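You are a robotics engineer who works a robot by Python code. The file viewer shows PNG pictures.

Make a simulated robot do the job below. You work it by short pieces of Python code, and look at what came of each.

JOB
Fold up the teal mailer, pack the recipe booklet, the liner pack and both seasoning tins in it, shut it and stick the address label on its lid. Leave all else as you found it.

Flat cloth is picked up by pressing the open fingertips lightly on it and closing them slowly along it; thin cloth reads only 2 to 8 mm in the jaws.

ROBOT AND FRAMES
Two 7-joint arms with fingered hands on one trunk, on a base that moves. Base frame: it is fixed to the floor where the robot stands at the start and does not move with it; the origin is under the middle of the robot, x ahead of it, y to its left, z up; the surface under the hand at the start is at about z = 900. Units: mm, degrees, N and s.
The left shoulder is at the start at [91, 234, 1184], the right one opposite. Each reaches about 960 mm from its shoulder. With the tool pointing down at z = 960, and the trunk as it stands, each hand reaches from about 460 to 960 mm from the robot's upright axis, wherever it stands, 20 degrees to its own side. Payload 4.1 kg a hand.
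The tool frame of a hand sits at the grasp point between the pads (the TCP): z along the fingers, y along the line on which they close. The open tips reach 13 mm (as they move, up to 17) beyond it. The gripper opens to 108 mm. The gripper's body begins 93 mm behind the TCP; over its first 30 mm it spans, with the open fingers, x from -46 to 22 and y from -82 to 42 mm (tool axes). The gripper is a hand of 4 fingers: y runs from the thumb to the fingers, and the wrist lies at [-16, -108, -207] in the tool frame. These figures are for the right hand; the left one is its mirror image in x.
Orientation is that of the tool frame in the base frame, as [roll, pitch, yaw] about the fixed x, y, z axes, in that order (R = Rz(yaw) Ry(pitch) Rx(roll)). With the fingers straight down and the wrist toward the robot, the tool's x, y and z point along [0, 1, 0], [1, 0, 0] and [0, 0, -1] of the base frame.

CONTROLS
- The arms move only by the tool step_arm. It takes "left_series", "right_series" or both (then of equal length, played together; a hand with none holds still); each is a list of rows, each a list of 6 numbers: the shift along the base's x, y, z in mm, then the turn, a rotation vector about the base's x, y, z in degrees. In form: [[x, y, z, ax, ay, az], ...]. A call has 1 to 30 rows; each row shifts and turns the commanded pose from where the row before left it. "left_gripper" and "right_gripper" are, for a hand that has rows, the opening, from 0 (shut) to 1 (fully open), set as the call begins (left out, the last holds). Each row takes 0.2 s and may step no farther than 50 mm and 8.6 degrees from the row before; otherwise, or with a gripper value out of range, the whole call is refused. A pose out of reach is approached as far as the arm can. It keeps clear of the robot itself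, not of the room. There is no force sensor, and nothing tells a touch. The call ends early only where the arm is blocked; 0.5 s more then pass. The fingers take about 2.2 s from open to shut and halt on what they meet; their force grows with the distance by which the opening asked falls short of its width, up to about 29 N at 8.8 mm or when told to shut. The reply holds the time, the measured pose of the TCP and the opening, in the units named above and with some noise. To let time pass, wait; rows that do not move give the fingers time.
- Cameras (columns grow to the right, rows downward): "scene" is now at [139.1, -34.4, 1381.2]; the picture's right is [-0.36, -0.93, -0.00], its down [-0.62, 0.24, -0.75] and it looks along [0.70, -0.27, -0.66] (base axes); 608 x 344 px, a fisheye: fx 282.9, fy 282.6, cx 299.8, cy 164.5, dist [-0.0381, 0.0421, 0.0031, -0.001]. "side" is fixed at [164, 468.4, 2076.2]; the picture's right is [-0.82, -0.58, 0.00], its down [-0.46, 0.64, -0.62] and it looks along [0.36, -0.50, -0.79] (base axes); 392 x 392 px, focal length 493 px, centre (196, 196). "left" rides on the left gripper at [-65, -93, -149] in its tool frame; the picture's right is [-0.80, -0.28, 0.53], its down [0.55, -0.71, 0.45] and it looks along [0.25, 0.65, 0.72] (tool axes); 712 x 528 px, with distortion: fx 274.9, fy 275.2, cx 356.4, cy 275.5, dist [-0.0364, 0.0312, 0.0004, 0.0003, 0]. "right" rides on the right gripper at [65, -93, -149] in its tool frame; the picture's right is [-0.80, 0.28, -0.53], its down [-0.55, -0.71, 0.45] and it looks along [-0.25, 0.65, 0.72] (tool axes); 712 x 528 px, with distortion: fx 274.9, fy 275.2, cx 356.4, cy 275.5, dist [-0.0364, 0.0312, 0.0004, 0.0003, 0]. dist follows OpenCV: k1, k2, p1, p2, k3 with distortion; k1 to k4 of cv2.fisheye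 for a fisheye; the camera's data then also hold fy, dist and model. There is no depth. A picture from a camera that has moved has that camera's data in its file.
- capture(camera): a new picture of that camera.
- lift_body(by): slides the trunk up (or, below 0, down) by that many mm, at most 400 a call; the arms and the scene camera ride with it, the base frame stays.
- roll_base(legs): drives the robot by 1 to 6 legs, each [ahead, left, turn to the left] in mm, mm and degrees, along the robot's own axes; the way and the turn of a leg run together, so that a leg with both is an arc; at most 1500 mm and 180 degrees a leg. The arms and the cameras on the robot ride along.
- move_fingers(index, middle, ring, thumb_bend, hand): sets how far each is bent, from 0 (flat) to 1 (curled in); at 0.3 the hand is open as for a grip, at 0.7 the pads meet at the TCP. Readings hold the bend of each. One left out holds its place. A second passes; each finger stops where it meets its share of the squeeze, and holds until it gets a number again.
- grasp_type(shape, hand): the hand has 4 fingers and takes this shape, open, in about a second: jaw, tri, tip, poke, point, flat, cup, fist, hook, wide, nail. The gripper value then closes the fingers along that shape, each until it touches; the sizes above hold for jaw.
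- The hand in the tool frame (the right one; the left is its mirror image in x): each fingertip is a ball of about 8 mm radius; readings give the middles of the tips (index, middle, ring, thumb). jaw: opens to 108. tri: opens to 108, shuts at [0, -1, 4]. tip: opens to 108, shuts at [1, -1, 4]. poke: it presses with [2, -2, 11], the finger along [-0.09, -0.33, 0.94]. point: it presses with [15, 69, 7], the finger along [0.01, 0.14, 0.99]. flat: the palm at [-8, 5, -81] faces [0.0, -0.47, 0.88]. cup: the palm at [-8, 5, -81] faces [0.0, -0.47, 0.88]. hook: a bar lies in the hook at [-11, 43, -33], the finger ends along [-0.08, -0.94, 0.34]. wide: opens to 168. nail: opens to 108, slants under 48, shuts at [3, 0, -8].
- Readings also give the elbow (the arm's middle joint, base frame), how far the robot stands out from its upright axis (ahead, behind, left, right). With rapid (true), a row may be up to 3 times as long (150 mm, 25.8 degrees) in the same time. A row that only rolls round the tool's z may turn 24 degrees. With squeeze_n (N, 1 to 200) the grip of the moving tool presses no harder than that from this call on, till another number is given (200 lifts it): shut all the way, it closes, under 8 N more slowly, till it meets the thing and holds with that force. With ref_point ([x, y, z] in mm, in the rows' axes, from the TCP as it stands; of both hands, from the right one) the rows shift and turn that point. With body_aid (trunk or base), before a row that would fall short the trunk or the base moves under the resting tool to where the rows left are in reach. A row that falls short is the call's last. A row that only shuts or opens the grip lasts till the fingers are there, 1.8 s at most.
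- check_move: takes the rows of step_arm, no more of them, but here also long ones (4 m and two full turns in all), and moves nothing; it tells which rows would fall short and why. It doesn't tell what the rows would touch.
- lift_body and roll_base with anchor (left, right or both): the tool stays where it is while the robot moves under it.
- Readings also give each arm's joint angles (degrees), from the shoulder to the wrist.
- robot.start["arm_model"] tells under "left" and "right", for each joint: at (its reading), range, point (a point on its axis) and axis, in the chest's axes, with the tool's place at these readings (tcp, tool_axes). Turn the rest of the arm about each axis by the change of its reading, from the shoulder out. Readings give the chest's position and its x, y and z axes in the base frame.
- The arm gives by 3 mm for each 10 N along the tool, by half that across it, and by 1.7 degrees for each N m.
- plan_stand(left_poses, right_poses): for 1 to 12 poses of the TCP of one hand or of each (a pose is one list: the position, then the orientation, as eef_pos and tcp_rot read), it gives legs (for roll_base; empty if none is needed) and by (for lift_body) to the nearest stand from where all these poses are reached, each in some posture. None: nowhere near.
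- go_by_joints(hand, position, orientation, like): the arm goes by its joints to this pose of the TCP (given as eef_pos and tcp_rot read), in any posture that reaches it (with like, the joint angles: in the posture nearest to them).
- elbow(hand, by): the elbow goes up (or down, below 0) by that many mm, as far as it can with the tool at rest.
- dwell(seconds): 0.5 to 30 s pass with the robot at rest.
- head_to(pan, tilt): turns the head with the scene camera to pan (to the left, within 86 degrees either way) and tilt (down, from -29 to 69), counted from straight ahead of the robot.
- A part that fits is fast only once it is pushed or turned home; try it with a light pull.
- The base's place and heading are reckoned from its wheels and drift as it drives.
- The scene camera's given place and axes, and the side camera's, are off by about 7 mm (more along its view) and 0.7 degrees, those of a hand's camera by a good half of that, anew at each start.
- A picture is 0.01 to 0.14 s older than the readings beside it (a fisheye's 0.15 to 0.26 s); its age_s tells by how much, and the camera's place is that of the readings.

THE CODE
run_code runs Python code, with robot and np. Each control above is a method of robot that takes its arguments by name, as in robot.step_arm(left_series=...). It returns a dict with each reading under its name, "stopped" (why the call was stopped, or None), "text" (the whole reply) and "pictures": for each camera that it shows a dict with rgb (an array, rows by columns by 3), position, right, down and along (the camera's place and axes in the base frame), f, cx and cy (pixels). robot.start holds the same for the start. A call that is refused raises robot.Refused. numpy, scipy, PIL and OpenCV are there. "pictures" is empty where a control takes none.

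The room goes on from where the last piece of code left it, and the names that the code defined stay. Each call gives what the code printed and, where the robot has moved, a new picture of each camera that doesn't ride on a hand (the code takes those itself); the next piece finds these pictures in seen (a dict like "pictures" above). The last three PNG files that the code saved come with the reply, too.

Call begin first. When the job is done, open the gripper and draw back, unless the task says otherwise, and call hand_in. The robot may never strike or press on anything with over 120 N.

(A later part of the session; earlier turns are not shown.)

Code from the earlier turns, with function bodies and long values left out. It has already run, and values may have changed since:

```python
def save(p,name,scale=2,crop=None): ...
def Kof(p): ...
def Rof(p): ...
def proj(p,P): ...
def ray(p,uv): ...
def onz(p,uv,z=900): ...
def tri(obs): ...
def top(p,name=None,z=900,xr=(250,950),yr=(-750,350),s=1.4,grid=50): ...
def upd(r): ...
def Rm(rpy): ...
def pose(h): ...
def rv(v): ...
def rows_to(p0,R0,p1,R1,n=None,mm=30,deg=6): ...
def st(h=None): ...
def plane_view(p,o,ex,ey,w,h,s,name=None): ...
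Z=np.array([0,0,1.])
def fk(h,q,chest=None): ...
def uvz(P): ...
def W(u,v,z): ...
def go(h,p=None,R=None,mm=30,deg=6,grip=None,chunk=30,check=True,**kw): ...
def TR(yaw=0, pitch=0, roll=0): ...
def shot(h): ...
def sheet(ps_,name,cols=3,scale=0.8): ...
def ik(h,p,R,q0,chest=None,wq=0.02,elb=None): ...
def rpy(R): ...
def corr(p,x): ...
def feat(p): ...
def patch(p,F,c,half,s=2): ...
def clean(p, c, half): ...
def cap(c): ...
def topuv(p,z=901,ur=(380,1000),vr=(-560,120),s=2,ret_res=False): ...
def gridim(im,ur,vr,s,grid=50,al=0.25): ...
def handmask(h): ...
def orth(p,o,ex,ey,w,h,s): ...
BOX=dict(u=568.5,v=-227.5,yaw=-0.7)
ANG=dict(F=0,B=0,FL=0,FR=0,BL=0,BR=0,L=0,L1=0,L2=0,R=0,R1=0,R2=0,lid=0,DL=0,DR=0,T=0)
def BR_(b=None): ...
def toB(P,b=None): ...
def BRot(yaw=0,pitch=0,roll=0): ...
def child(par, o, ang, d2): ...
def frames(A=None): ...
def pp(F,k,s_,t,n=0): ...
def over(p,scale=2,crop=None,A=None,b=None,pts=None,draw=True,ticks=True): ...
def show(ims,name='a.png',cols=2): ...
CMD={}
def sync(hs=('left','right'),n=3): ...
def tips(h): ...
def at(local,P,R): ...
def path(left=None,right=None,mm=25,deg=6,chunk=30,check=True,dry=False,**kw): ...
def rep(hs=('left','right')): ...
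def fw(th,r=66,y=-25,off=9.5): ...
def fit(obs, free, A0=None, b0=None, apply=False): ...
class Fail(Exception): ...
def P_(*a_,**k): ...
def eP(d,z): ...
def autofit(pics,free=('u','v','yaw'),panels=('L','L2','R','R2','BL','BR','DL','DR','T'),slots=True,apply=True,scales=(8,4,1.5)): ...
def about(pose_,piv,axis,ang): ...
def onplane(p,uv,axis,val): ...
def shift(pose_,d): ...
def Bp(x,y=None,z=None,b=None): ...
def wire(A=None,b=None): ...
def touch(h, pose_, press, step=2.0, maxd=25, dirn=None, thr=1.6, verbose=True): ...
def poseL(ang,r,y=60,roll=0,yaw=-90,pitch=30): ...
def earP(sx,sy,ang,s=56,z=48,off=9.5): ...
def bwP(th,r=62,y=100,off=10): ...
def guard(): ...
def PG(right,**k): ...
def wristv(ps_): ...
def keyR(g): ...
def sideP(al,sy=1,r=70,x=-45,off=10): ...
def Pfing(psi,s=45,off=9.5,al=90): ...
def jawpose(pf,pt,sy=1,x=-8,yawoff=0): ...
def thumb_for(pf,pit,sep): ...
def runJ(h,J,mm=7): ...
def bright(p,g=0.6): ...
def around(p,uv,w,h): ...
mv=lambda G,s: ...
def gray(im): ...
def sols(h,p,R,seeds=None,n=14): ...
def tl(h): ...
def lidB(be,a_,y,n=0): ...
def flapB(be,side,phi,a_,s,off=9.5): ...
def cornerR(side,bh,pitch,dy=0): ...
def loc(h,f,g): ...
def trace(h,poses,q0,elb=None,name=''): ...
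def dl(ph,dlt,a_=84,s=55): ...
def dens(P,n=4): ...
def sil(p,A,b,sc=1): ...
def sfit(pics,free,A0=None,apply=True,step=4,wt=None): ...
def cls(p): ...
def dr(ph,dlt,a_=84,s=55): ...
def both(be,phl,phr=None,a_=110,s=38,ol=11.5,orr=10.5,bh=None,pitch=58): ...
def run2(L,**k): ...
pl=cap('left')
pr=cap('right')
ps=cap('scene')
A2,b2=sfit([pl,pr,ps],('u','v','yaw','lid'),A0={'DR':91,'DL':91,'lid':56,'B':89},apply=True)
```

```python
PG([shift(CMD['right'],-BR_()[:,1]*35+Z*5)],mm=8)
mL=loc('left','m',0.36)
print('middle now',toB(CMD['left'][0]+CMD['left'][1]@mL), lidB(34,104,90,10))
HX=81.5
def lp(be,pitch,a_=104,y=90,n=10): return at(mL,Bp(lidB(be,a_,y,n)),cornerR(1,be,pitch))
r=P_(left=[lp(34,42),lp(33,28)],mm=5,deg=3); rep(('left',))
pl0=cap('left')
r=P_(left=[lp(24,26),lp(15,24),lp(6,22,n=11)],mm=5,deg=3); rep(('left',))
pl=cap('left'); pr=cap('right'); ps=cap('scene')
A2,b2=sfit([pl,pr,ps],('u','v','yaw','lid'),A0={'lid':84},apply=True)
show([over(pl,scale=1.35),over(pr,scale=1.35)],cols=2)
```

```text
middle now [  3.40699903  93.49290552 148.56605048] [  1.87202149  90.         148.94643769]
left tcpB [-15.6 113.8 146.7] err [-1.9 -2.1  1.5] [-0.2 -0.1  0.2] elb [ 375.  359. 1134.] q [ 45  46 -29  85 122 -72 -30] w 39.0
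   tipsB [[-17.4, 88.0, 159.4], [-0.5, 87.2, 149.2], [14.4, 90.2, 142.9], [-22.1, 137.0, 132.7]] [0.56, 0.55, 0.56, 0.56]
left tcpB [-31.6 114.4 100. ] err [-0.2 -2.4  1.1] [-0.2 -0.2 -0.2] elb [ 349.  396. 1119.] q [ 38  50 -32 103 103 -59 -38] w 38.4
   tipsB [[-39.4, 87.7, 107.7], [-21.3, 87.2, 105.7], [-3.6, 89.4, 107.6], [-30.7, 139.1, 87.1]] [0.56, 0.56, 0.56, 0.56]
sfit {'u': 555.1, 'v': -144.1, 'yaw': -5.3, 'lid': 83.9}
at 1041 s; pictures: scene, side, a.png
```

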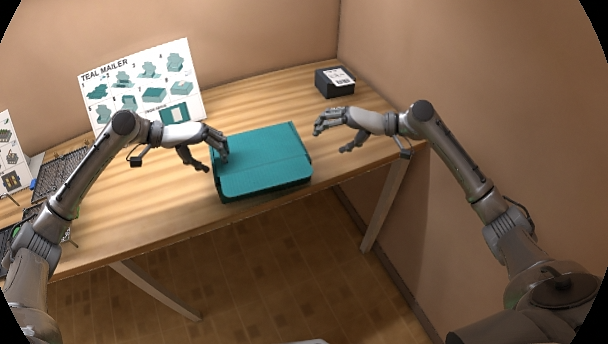

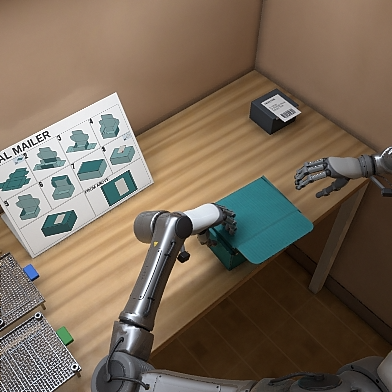

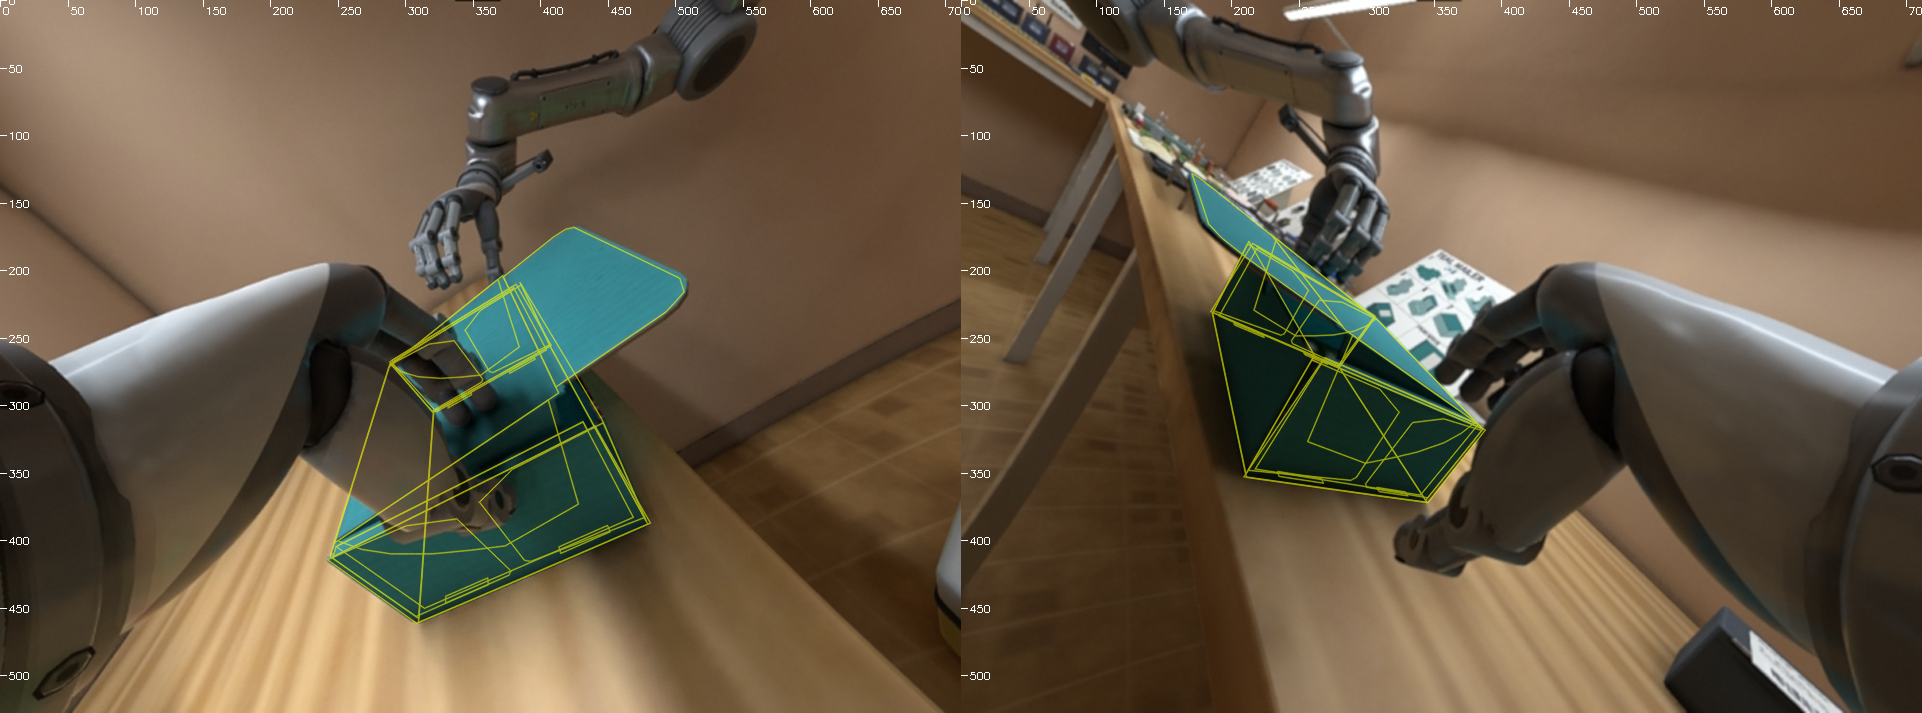

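```python
r=P_(left=[lp(0,22,n=10.5)],mm=3,deg=3); rep(('left',))
pr=cap('right'); pl=cap('left')
A2,b2=sfit([pl,pr],('lid',),A0={'lid':89},apply=True)
r=P_(left=[lp(12,22,n=11),lp(24,22,n=11),lp(36,22,n=11),lp(46,22,n=11)],mm=6,deg=3); r=robot.dwell(seconds=1); upd(r); rep(('left',))
pl2=cap('left'); pr2=cap('right'); ps=cap('scene')
show([over(pr,scale=1.35),over(pr2,scale=1.35,draw=False)],cols=2)
```

```text
left tcpB [-34.3 113.2  88.9] err [-1.8 -3.5  2.4] [-0.2  0.2 -0. ] elb [ 335.  408. 1113.] q [ 35  51 -33 108  98 -54 -40] w 38.6
   tipsB [[-42.7, 86.5, 95.9], [-23.7, 87.0, 95.9], [-7.1, 88.3, 99.4], [-32.3, 137.8, 76.1]] [0.56, 0.55, 0.56, 0.56]
sfit {'lid': 89.9}
left tcpB [  4.2 113.  169. ] err [-1.4 -3.8  1.4] [-0.  -0.2 -0.2] elb [ 406.  313. 1164.] q [ 54  42 -31  69 126 -85 -23] w 38.6
   tipsB [[3.1, 86.2, 179.7], [16.4, 86.7, 166.2], [30.5, 88.0, 156.7], [-3.4, 137.7, 158.7]] [0.56, 0.56, 0.56, 0.56]
at 1047 s; pictures: scene, side, a.png
```

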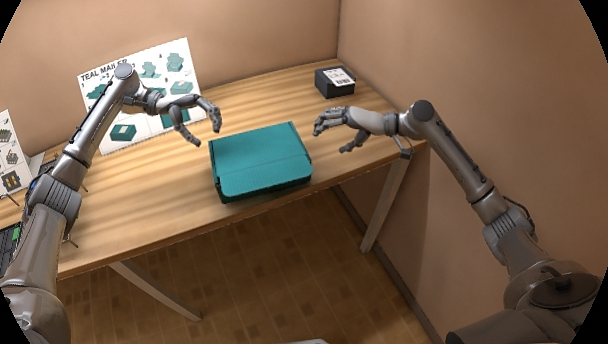

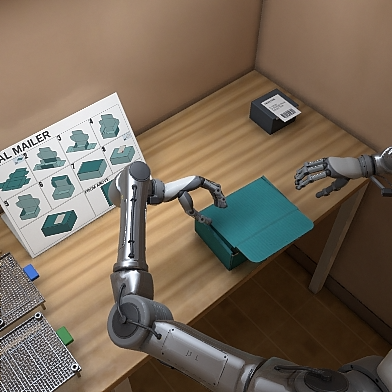

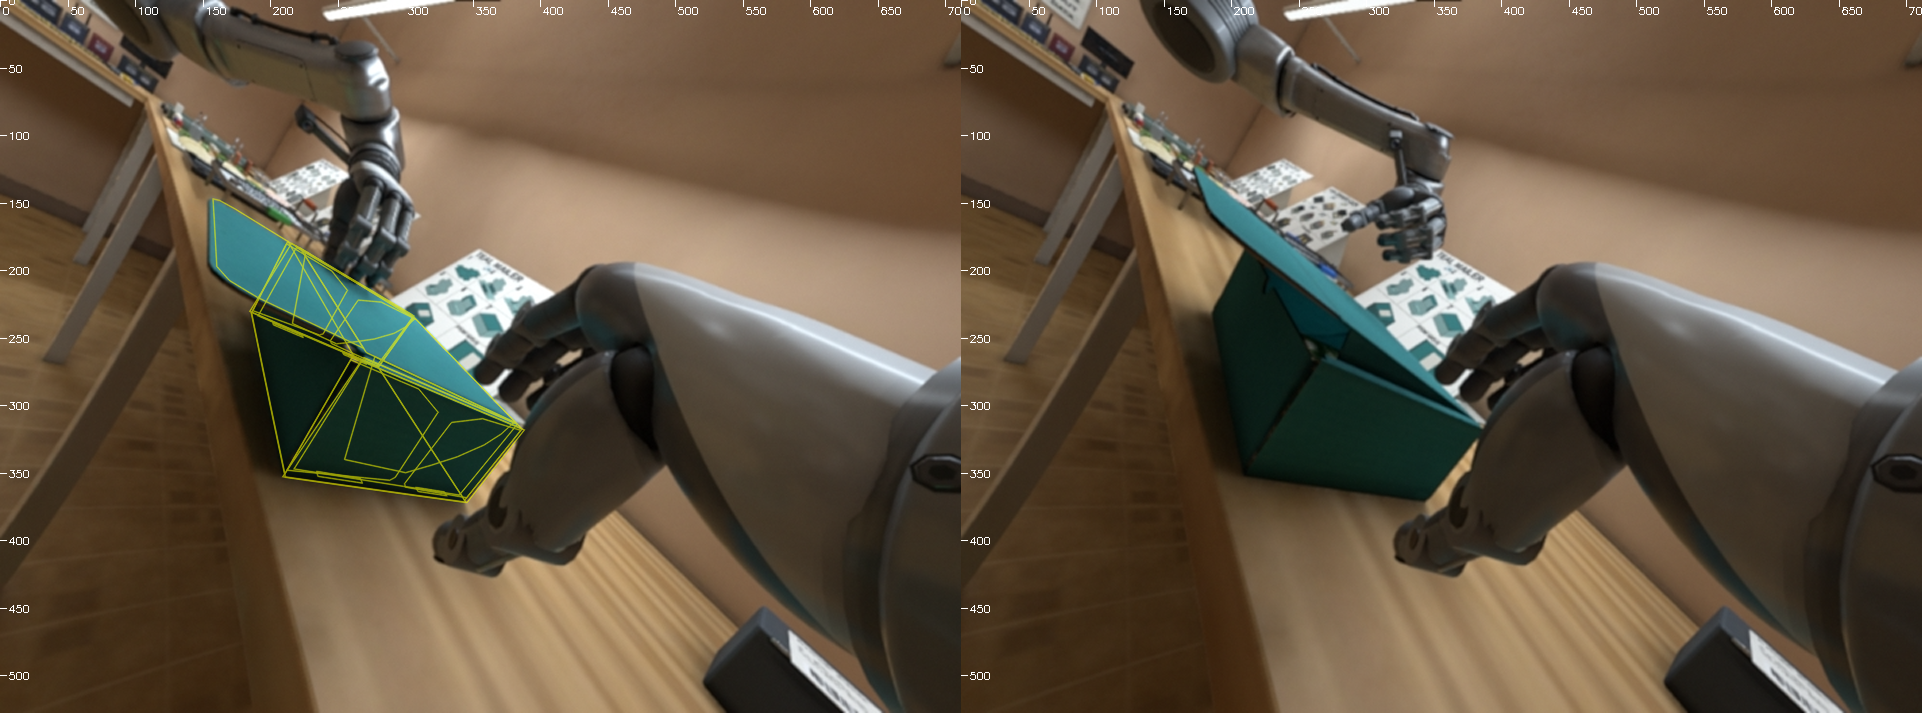

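```python
A2,b2=sfit([pl2,pr2,ps],('u','v','yaw','lid','F'),A0={'lid':82},apply=True)
def lh(x,y,z,bh=12,pitch=22): return at(mL,Bp(x,y,z),cornerR(1,bh,pitch))
r=P_(left=[lh(55,90,130,25),lh(66,90,104)],mm=12,deg=4); rep(('left',))
RT=BRot(90,5); rR=loc('right','r',0.45)
PG([(Bp(-70,-190,160),BRot(70,25)),at(rR,Bp(-128,-60,165),BRot(85,10)),at(rR,Bp(-128,20,145),RT)],mm=18,deg=4,right_gripper=0.45); rep(('right',))
pl=cap('left'); pr=cap('right'); ps=cap('scene')
show([over(pl,scale=1.35),over(pr,scale=1.35)],cols=2)
```

```text
sfit {'u': 552.9, 'v': -144.1, 'yaw': -4.8, 'lid': 82.3, 'F': 88.9}
left tcpB [ 53.1 113.8 102.4] err [-1.8 -2.9  2.7] [-0.2  0.2 -0.1] elb [ 390.  333. 1137.] q [ 48  43 -32  79 110 -69 -46] w 38.6
   tipsB [[46.3, 87.2, 110.9], [64.9, 87.6, 107.0], [81.8, 88.9, 106.9], [52.6, 138.5, 89.5]] [0.56, 0.56, 0.56, 0.56]
right tcpB [-157.3  -12.1  142.4] err [-1.3 -0.1  0.2] [-0.2  0.2  0. ] elb [ 160. -501. 1143.] q [ 53  40 -44 119  90 -74 -24] w 49.0
   tipsB [[-165.6, 19.7, 140.6], [-147.4, 21.3, 140.9], [-129.8, 20.9, 145.3], [-153.7, -43.9, 136.9]] [0.52, 0.52, 0.52, 0.52]
at 1057 s; pictures: scene, side, a.png
```

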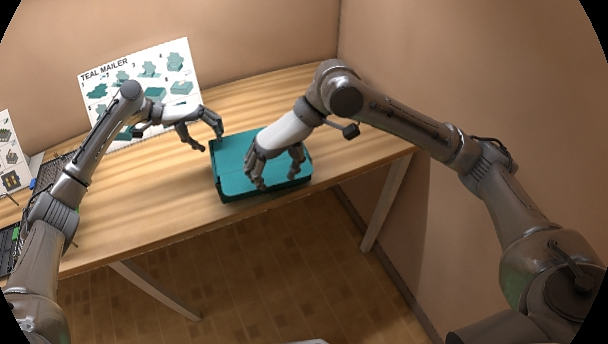

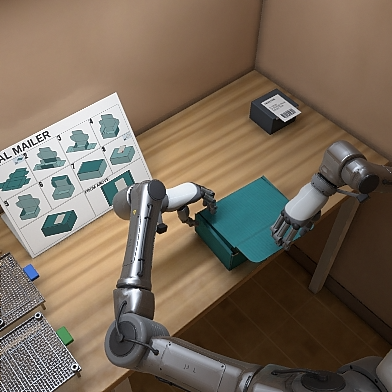

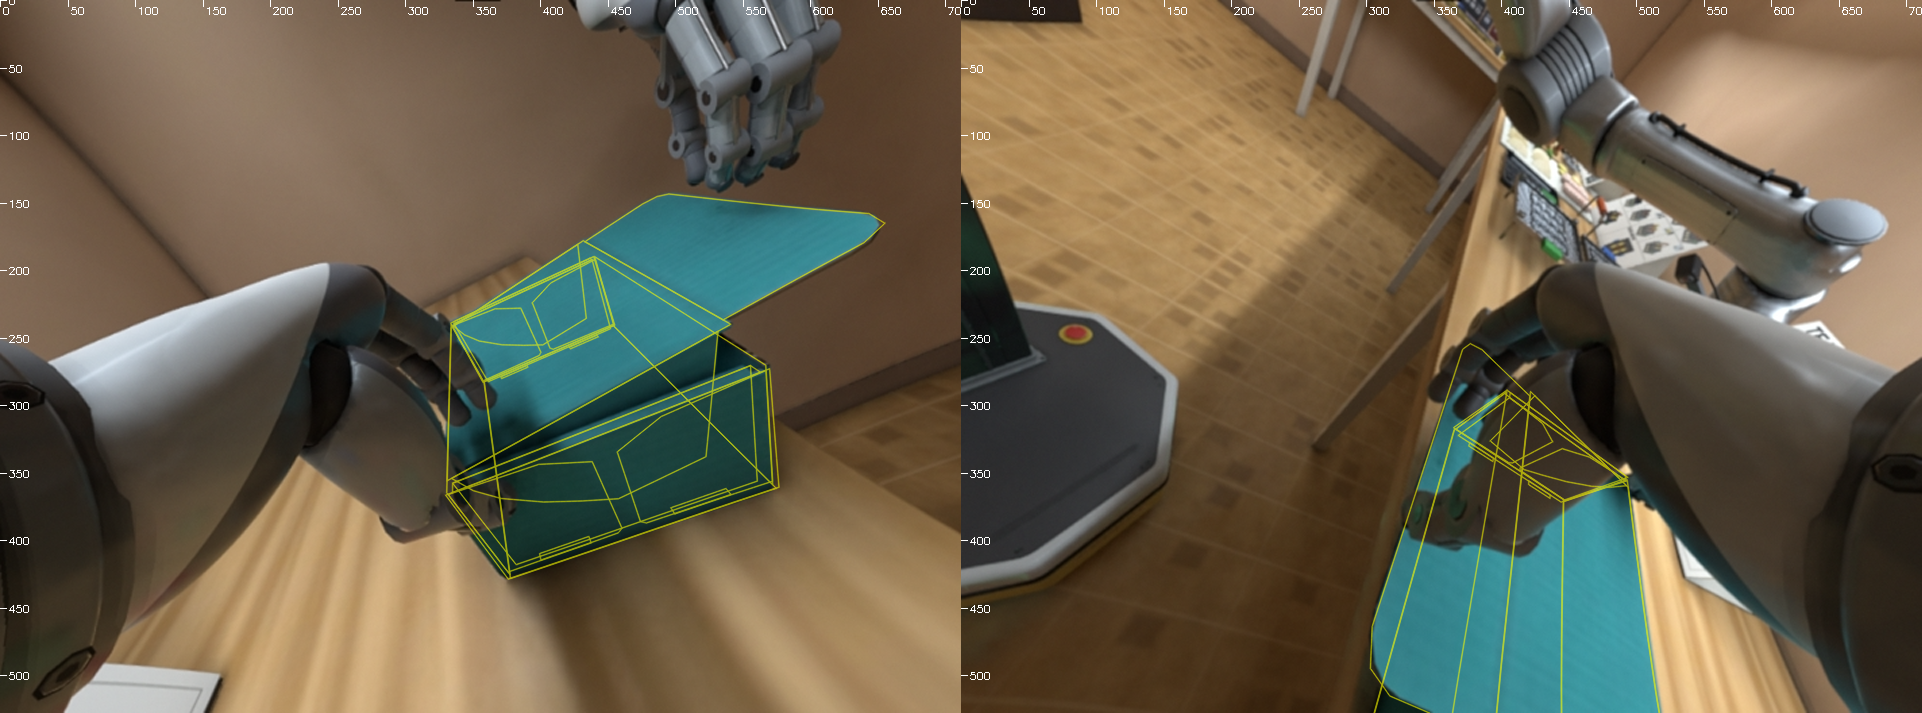

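```python
r=P_(left=[lh(67,92,89)],mm=4); rep(('left',))
def rt(x,z,bh,y=20): return at(rR,Bp(x,y,z),rv(BR_()[:,1]*bh)@BRot(90,0))
PG([rt(-128,125,18),rt(-130,95,18),rt(-129,78,16),rt(-126,66,12)],mm=6,deg=3); rep()
pl=cap('left'); pr=cap('right'); ps=cap('scene')
A2,b2=sfit([pl,ps],('u','yaw','lid','T'),A0={'lid':89,'T':35},apply=False)
show([over(pl,scale=1.35,A=A2,b=b2),over(pr,scale=1.35,A=A2,b=b2)],cols=2)
```

```text
left tcpB [ 55.6 115.3  90.8] err [-0.2 -3.4  6.1] [-0.6 -0.1 -0.3] elb [ 387.  327. 1133.] q [ 48  42 -32  77 110 -69 -48] w 39.4
   tipsB [[48.7, 88.8, 99.4], [65.8, 87.5, 96.8], [84.3, 90.3, 95.7], [55.2, 140.0, 77.7]] [0.56, 0.56, 0.56, 0.56]
left tcpB [ 55.5 114.6  90.4] err [-0.4 -4.1  5.7] [-0.6 -0.2 -0.2] elb [ 387.  330. 1133.] q [ 48  42 -32  77 110 -69 -48] w 39.1
   tipsB [[48.5, 88.0, 99.0], [66.0, 88.0, 95.2], [84.1, 89.7, 95.3], [55.0, 139.3, 77.3]] [0.56, 0.56, 0.56, 0.56]
right tcpB [-153.6  -11.9   74.1] err [-0.2  0.2  2.3] [ 0.3 -0.1  0.1] elb [ 180. -472. 1129.] q [ 54  34 -50 106  94 -78 -27] w 49.0
   tipsB [[-162.7, 19.6, 71.6], [-144.9, 21.3, 68.0], [-127.5, 21.2, 68.3], [-150.7, -44.0, 70.5]] [0.52, 0.52, 0.52, 0.52]
sfit {'u': 557.6, 'yaw': -4.4, 'lid': 87.5, 'T': 35.8}
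at 1066 s; pictures: scene, side, a.png
```

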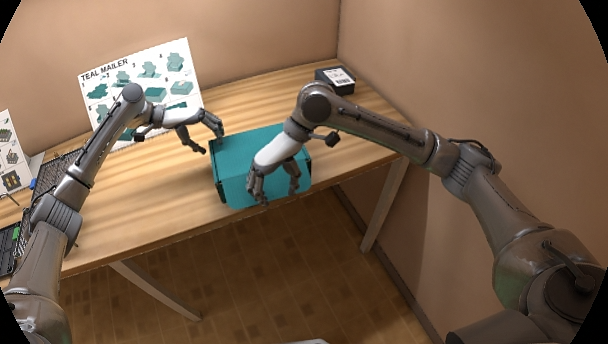

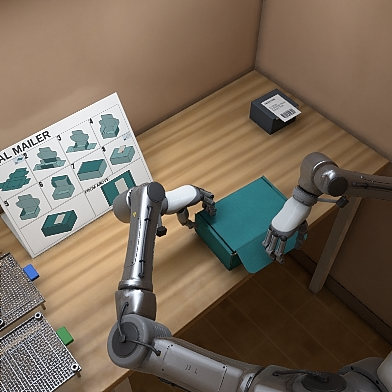

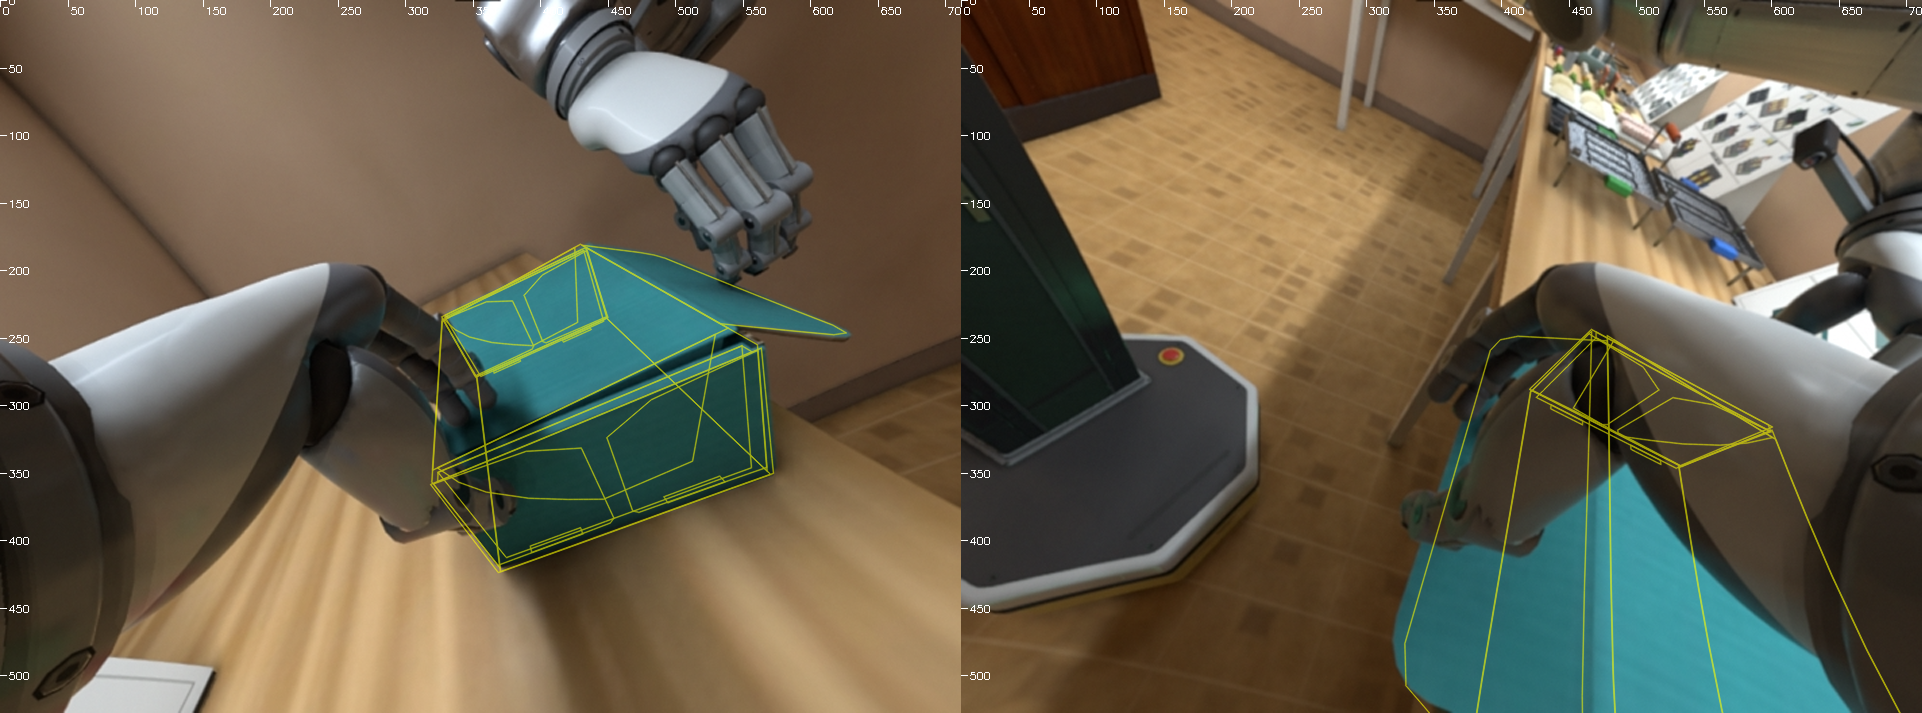

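```python
PG([rt(-119,56,6),rt(-110,53,0)],mm=4,deg=3); rep()
pl=cap('left'); pr=cap('right'); ps=cap('scene')
A2,b2=sfit([pl,pr,ps],('u','yaw','lid','T'),A0={'lid':85,'T':65},apply=False)
show([over(pl,scale=1.35,A=A2,b=b2),over(pr,scale=1.35,A=A2,b=b2),over(bright(pl),scale=4,crop=(290,170,520,370),draw=False)],cols=2)
```

```text
left tcpB [ 56.1 115.5  91.5] err [ 0.2 -3.2  6.8] [-0.6 -0.2 -0.1] elb [ 388.  329. 1133.] q [ 48  42 -32  77 110 -69 -48] w 38.4
   tipsB [[49.2, 88.9, 100.1], [66.7, 88.9, 96.3], [84.8, 90.6, 96.4], [55.7, 140.1, 78.4]] [0.56, 0.56, 0.56, 0.56]
right tcpB [-140.3  -13.    54.3] err [-2.3 -0.9  1.3] [-0.1  0.   0.2] elb [ 162. -476. 1111.] q [ 50  35 -52 112  81 -72 -29] w 49.0
   tipsB [[-148.8, 18.5, 49.7], [-130.6, 20.2, 49.9], [-112.5, 20.8, 53.6], [-136.7, -45.2, 51.6]] [0.52, 0.52, 0.51, 0.52]
sfit {'u': 553.5, 'yaw': -6.2, 'lid': 91.1, 'T': 62.9}
at 1068 s; pictures: scene, side, a.png
```

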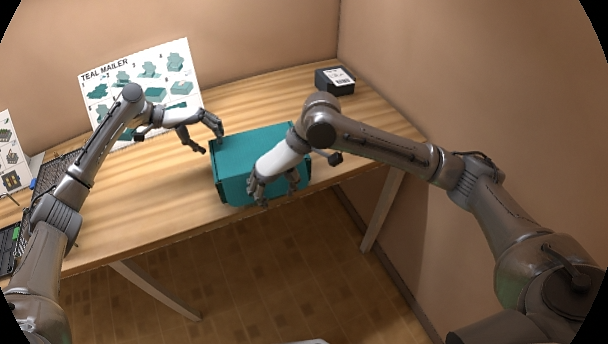

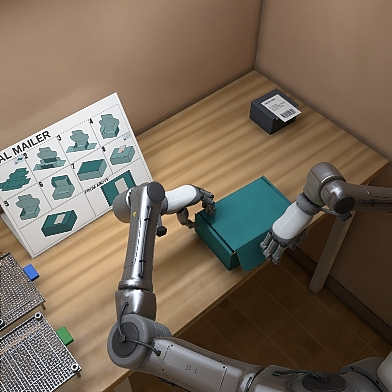

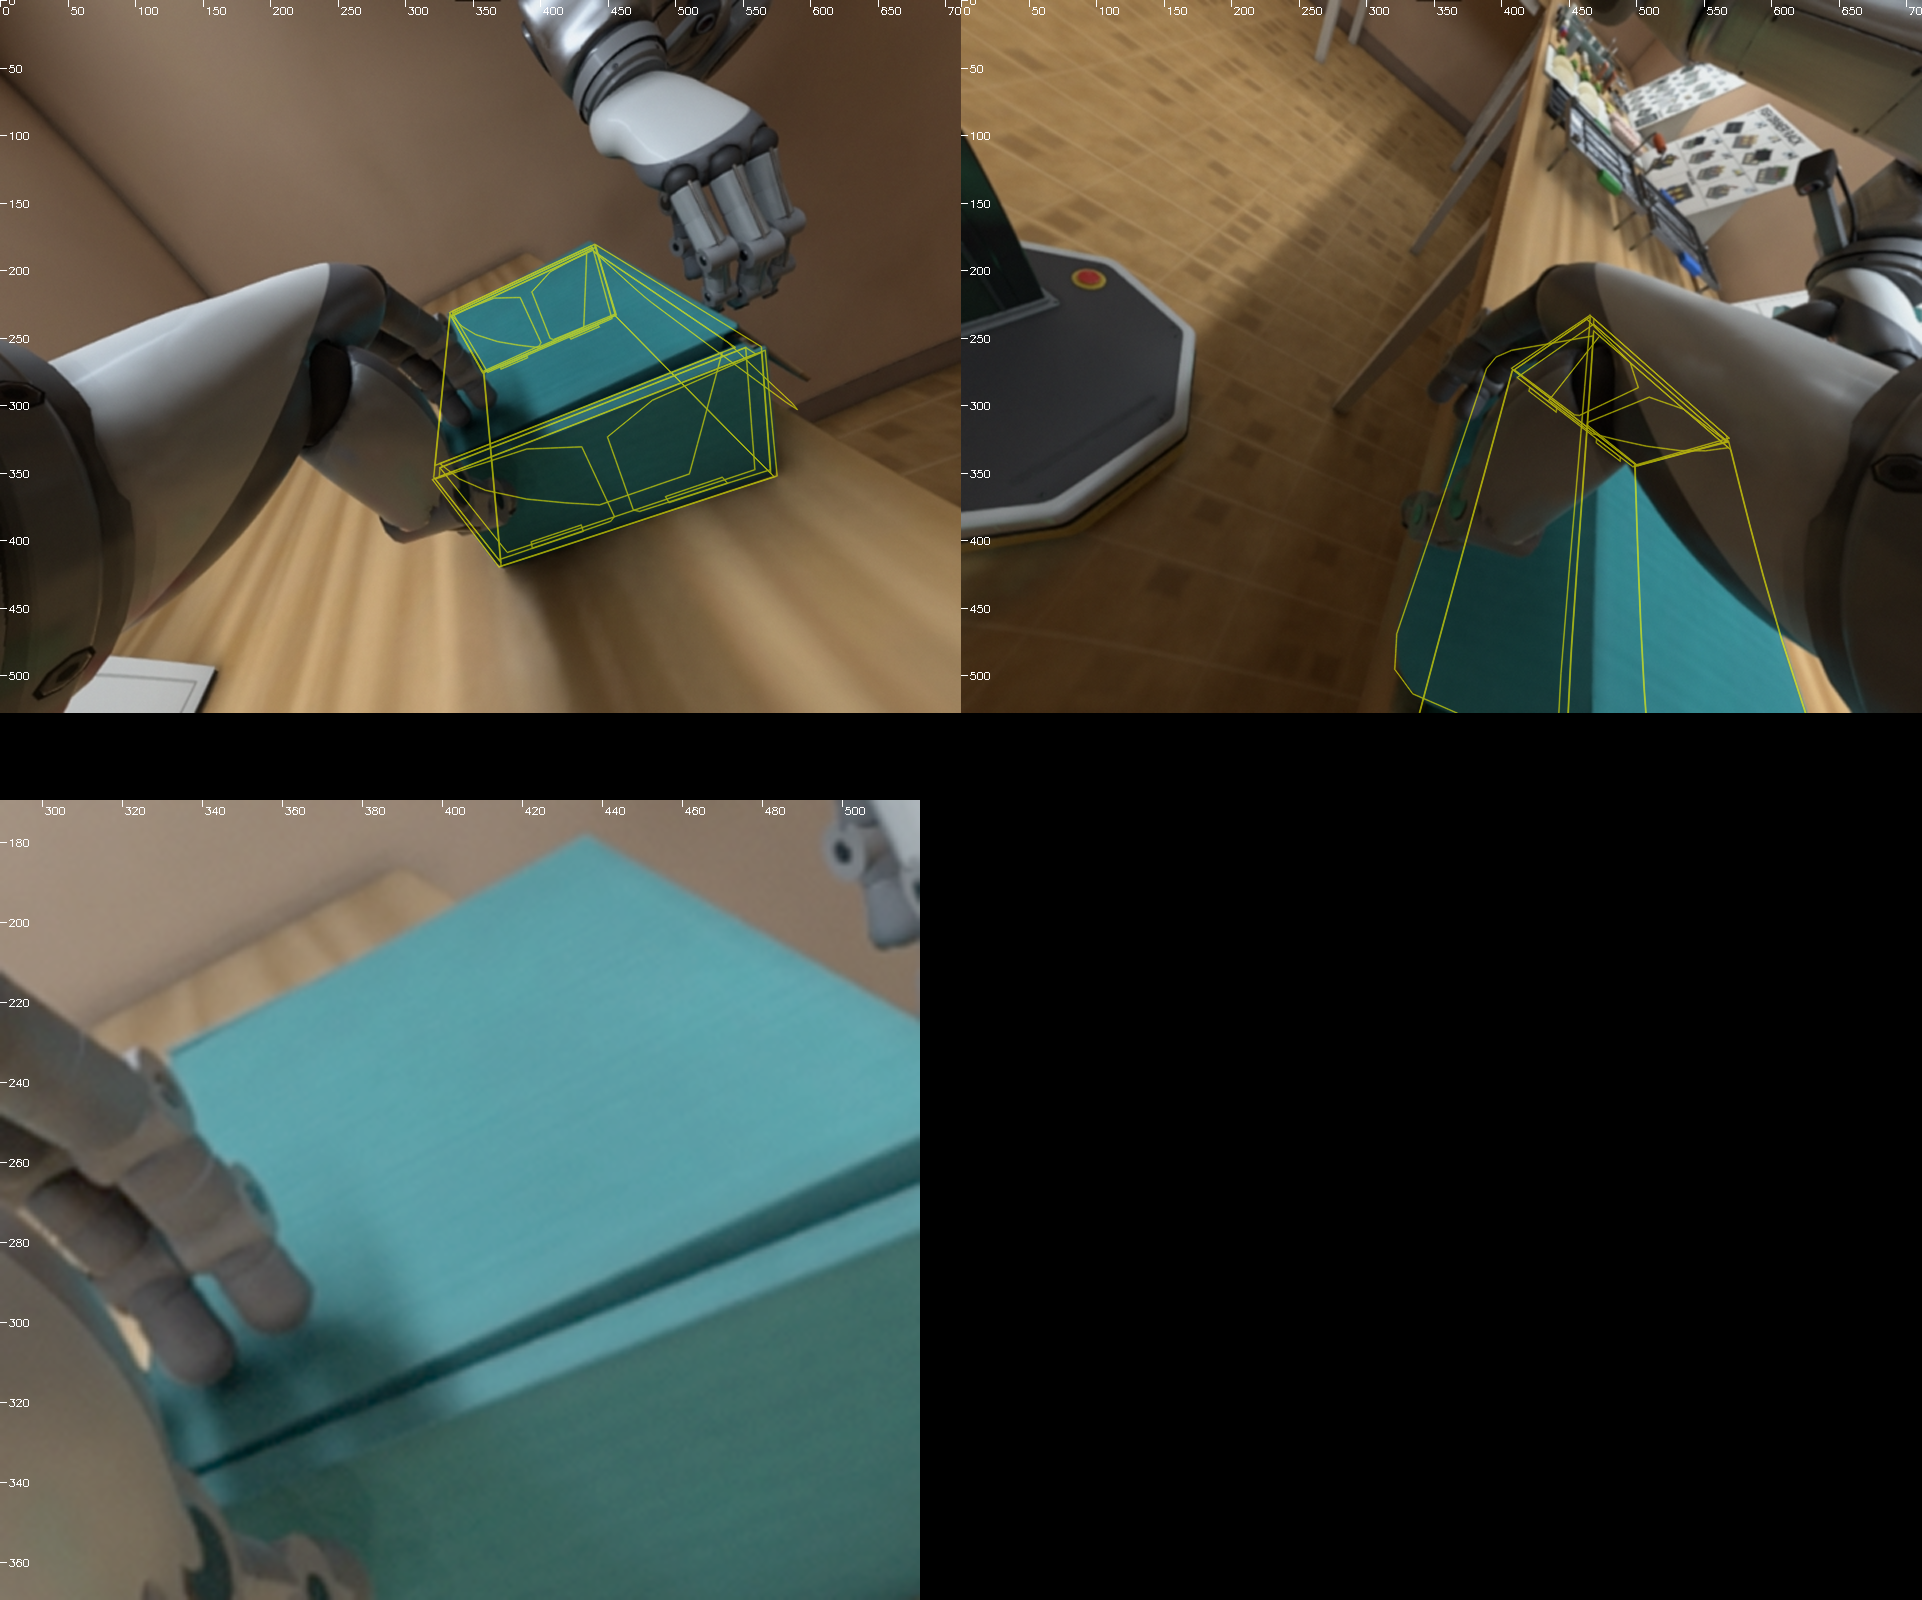

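```python
print(onplane(pl,(546.7,240.7),1,110.5), onplane(pl,(599,281),1,97))
PG([rt(-104,55,-2),rt(-99,60,-4)],mm=3,deg=3); rep()
pl=cap('left'); pr=cap('right'); ps=cap('scene')
A2={**ANG,'lid':81,'T':79}
show([over(pl,scale=4,crop=(430,150,670,380),draw=False),over(pl,scale=4,crop=(430,150,670,380),A=A2)],cols=2)
```

```text
[-76.6 110.5  91.5] [-116.9   97.    29.8]
left tcpB [ 55.7 115.7  91.7] err [-0.1 -3.   7. ] [-0.6 -0.3  0.1] elb [ 388.  333. 1132.] q [ 48  42 -32  77 110 -69 -48] w 38.3
   tipsB [[48.9, 89.1, 100.3], [66.3, 88.7, 96.6], [84.5, 90.9, 96.7], [55.2, 140.3, 78.6]] [0.56, 0.56, 0.56, 0.56]
right tcpB [-128.7  -12.    57.8] err [-1.8  0.1 -0.2] [-0.2  0.4  0.5] elb [ 160. -475. 1113.] q [ 50  36 -52 112  79 -71 -30] w 49.0
   tipsB [[-137.0, 19.4, 52.6], [-118.8, 21.2, 54.0], [-101.9, 21.5, 57.5], [-124.7, -44.2, 55.4]] [0.52, 0.52, 0.52, 0.52]
at 1070 s; pictures: scene, side, a.png
```

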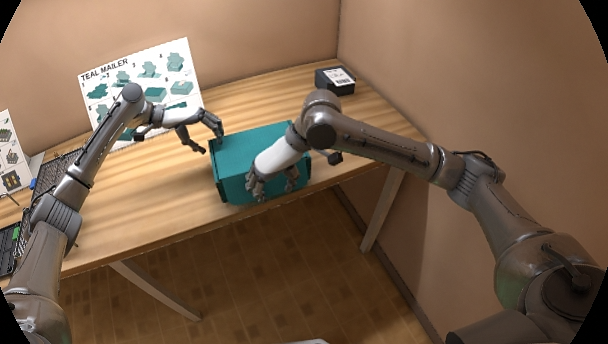

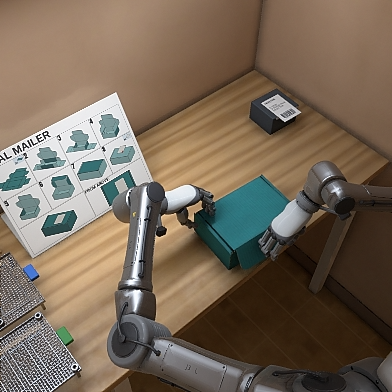

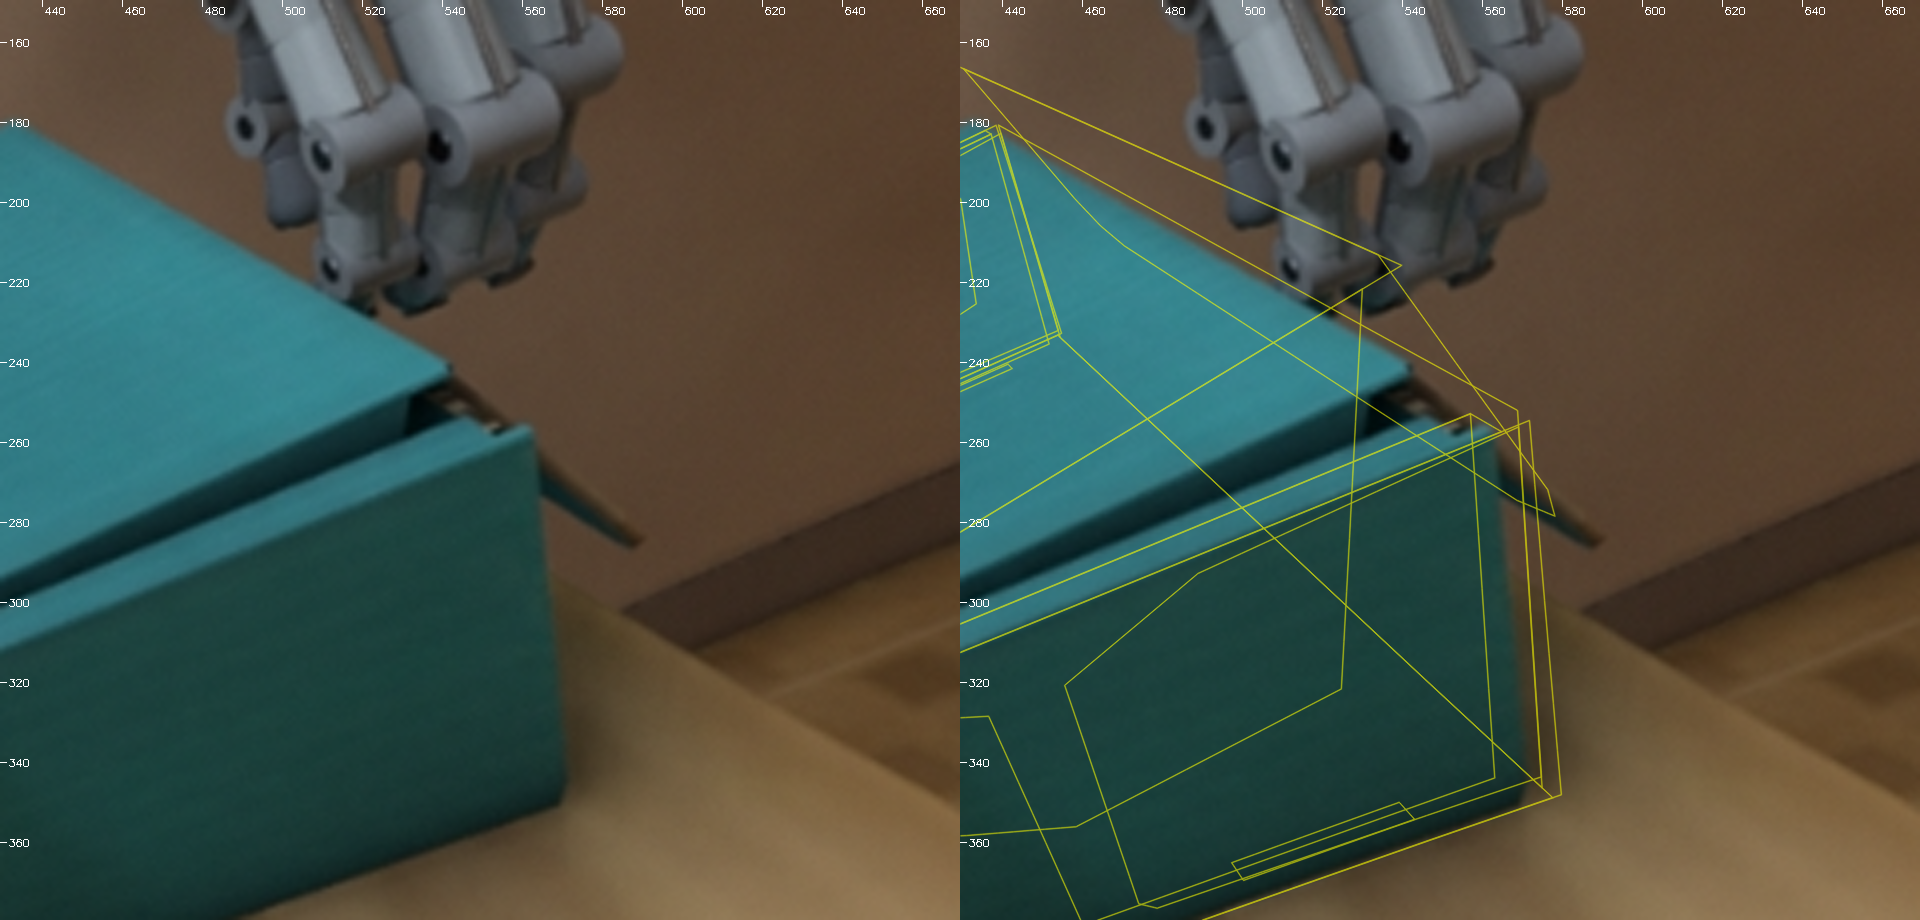

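```python
PG([rt(-125,58,0),rt(-165,75,0),rt(-175,100,0)],mm=8,deg=3)
r=P_(left=[lh(67,92,112)],mm=6); rep()
pl=cap('left'); pr=cap('right'); ps=cap('scene'); pd=cap('side')
A2,b2=sfit([pl,pr,ps],('u','v','yaw','lid','T'),A0={'lid':82,'T':35},apply=True,step=5)
show([over(pl,scale=1.35),over(pr,scale=1.35),over(ps,scale=5,crop=(180,90,350,230)),over(pd,scale=5,crop=(170,150,340,290))],cols=2)
```

```text
left tcpB [ 55.5 115.5 109.7] err [-0.4 -3.2  2. ] [ 0.2 -0.2 -0.1] elb [ 387.  332. 1144.] q [ 49  44 -31  79 110 -70 -45] w 38.8
   tipsB [[48.6, 88.8, 118.0], [65.6, 88.8, 113.6], [84.2, 90.5, 114.2], [55.0, 140.3, 96.9]] [0.56, 0.56, 0.56, 0.56]
right tcpB [-202.6  -12.9   99.6] err [ 0.4 -0.8 -0.4] [-0.1  0.1  0.1] elb [ 140. -504. 1122.] q [ 49  41 -50 127  81 -74 -18] w 49.0
   tipsB [[-211.0, 18.6, 95.1], [-192.8, 20.3, 95.2], [-175.1, 19.6, 99.8], [-199.0, -45.1, 96.9]] [0.52, 0.52, 0.52, 0.52]
sfit {'u': 556.7, 'v': -146.9, 'yaw': -4.7, 'lid': 88.6, 'T': 39.2}
at 1076 s; pictures: scene, side, a.png
```

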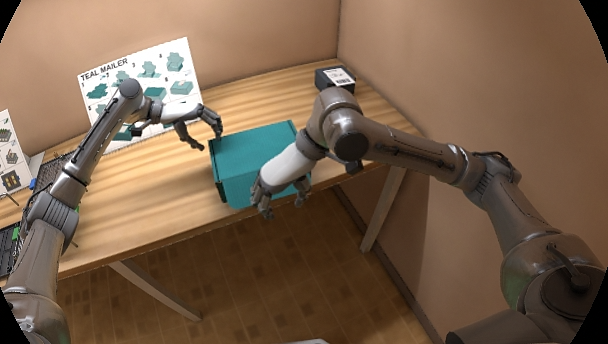

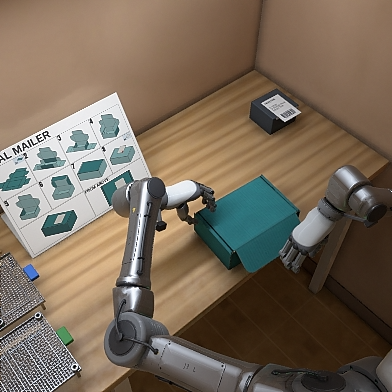

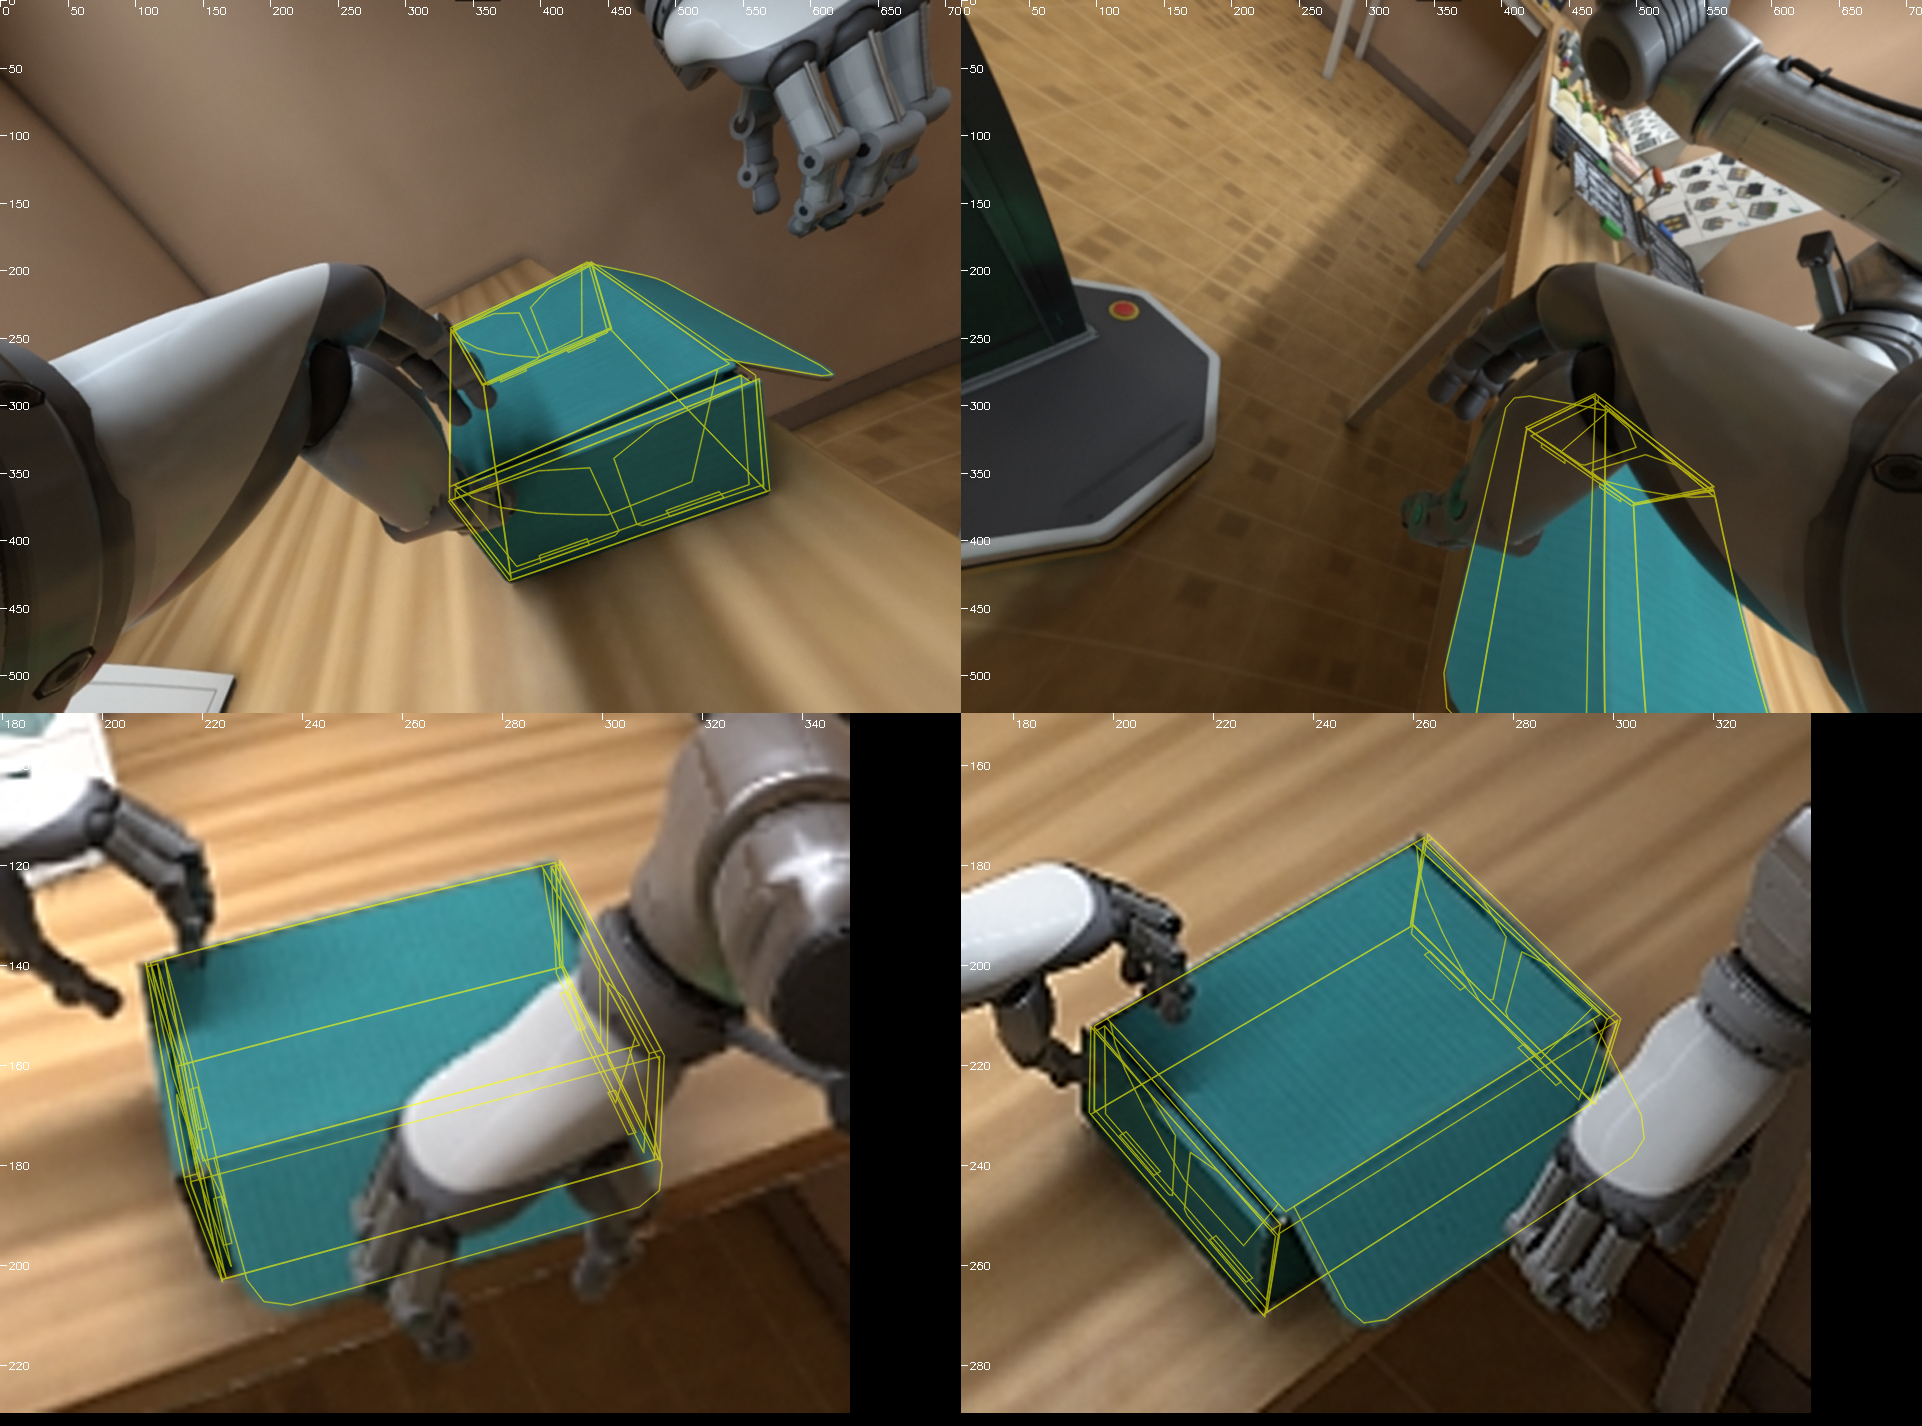

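```python
mL5=loc('left','m',0.5); RLW=BRot(-90,38)
def lw(x,y,z): return at(mL5,Bp(x,y,z),RLW)
r=P_(left=[at(mL5,Bp(40,115,125),BRot(-90,30)),lw(-5,124,112),lw(-5,124,100)],mm=10,deg=3,left_gripper=0.5); rep(('left',))
pl=cap('left'); pr=cap('right'); ps=cap('scene')
A2,b2=sfit([pl,ps],('u','v','yaw','lid','T'),apply=False,step=3)
print([toB(t,) .round(1) for t in tips('left')])
show([over(pl,scale=1.35,A=A2,b=b2),over(bright(pl),scale=4,crop=(250,230,490,410),draw=False)],cols=2)
```

```text
left tcpB [-16.1 152.2  82.5] err [-1.1 -1.7  0.7] [ 0.1 -0.   0.2] elb [ 301.  416. 1073.] q [ 27  48 -20  98 116 -57 -61] w 52.9
   tipsB [[-24.7, 122.6, 100.4], [-6.9, 122.3, 100.3], [11.0, 124.6, 103.9], [-13.1, 177.4, 58.1]] [0.5, 0.5, 0.5, 0.5]
sfit {'u': 559.0, 'v': -146.5, 'yaw': -4.5, 'lid': 88.8, 'T': 38.2}
[array([-24.7, 122.6, 100.4]), array([ -6.9, 122.3, 100.3]), array([ 11. , 124.6, 103.9]), array([-13.1, 177.4,  58.1])]
at 1079 s; pictures: scene, side, a.png
```

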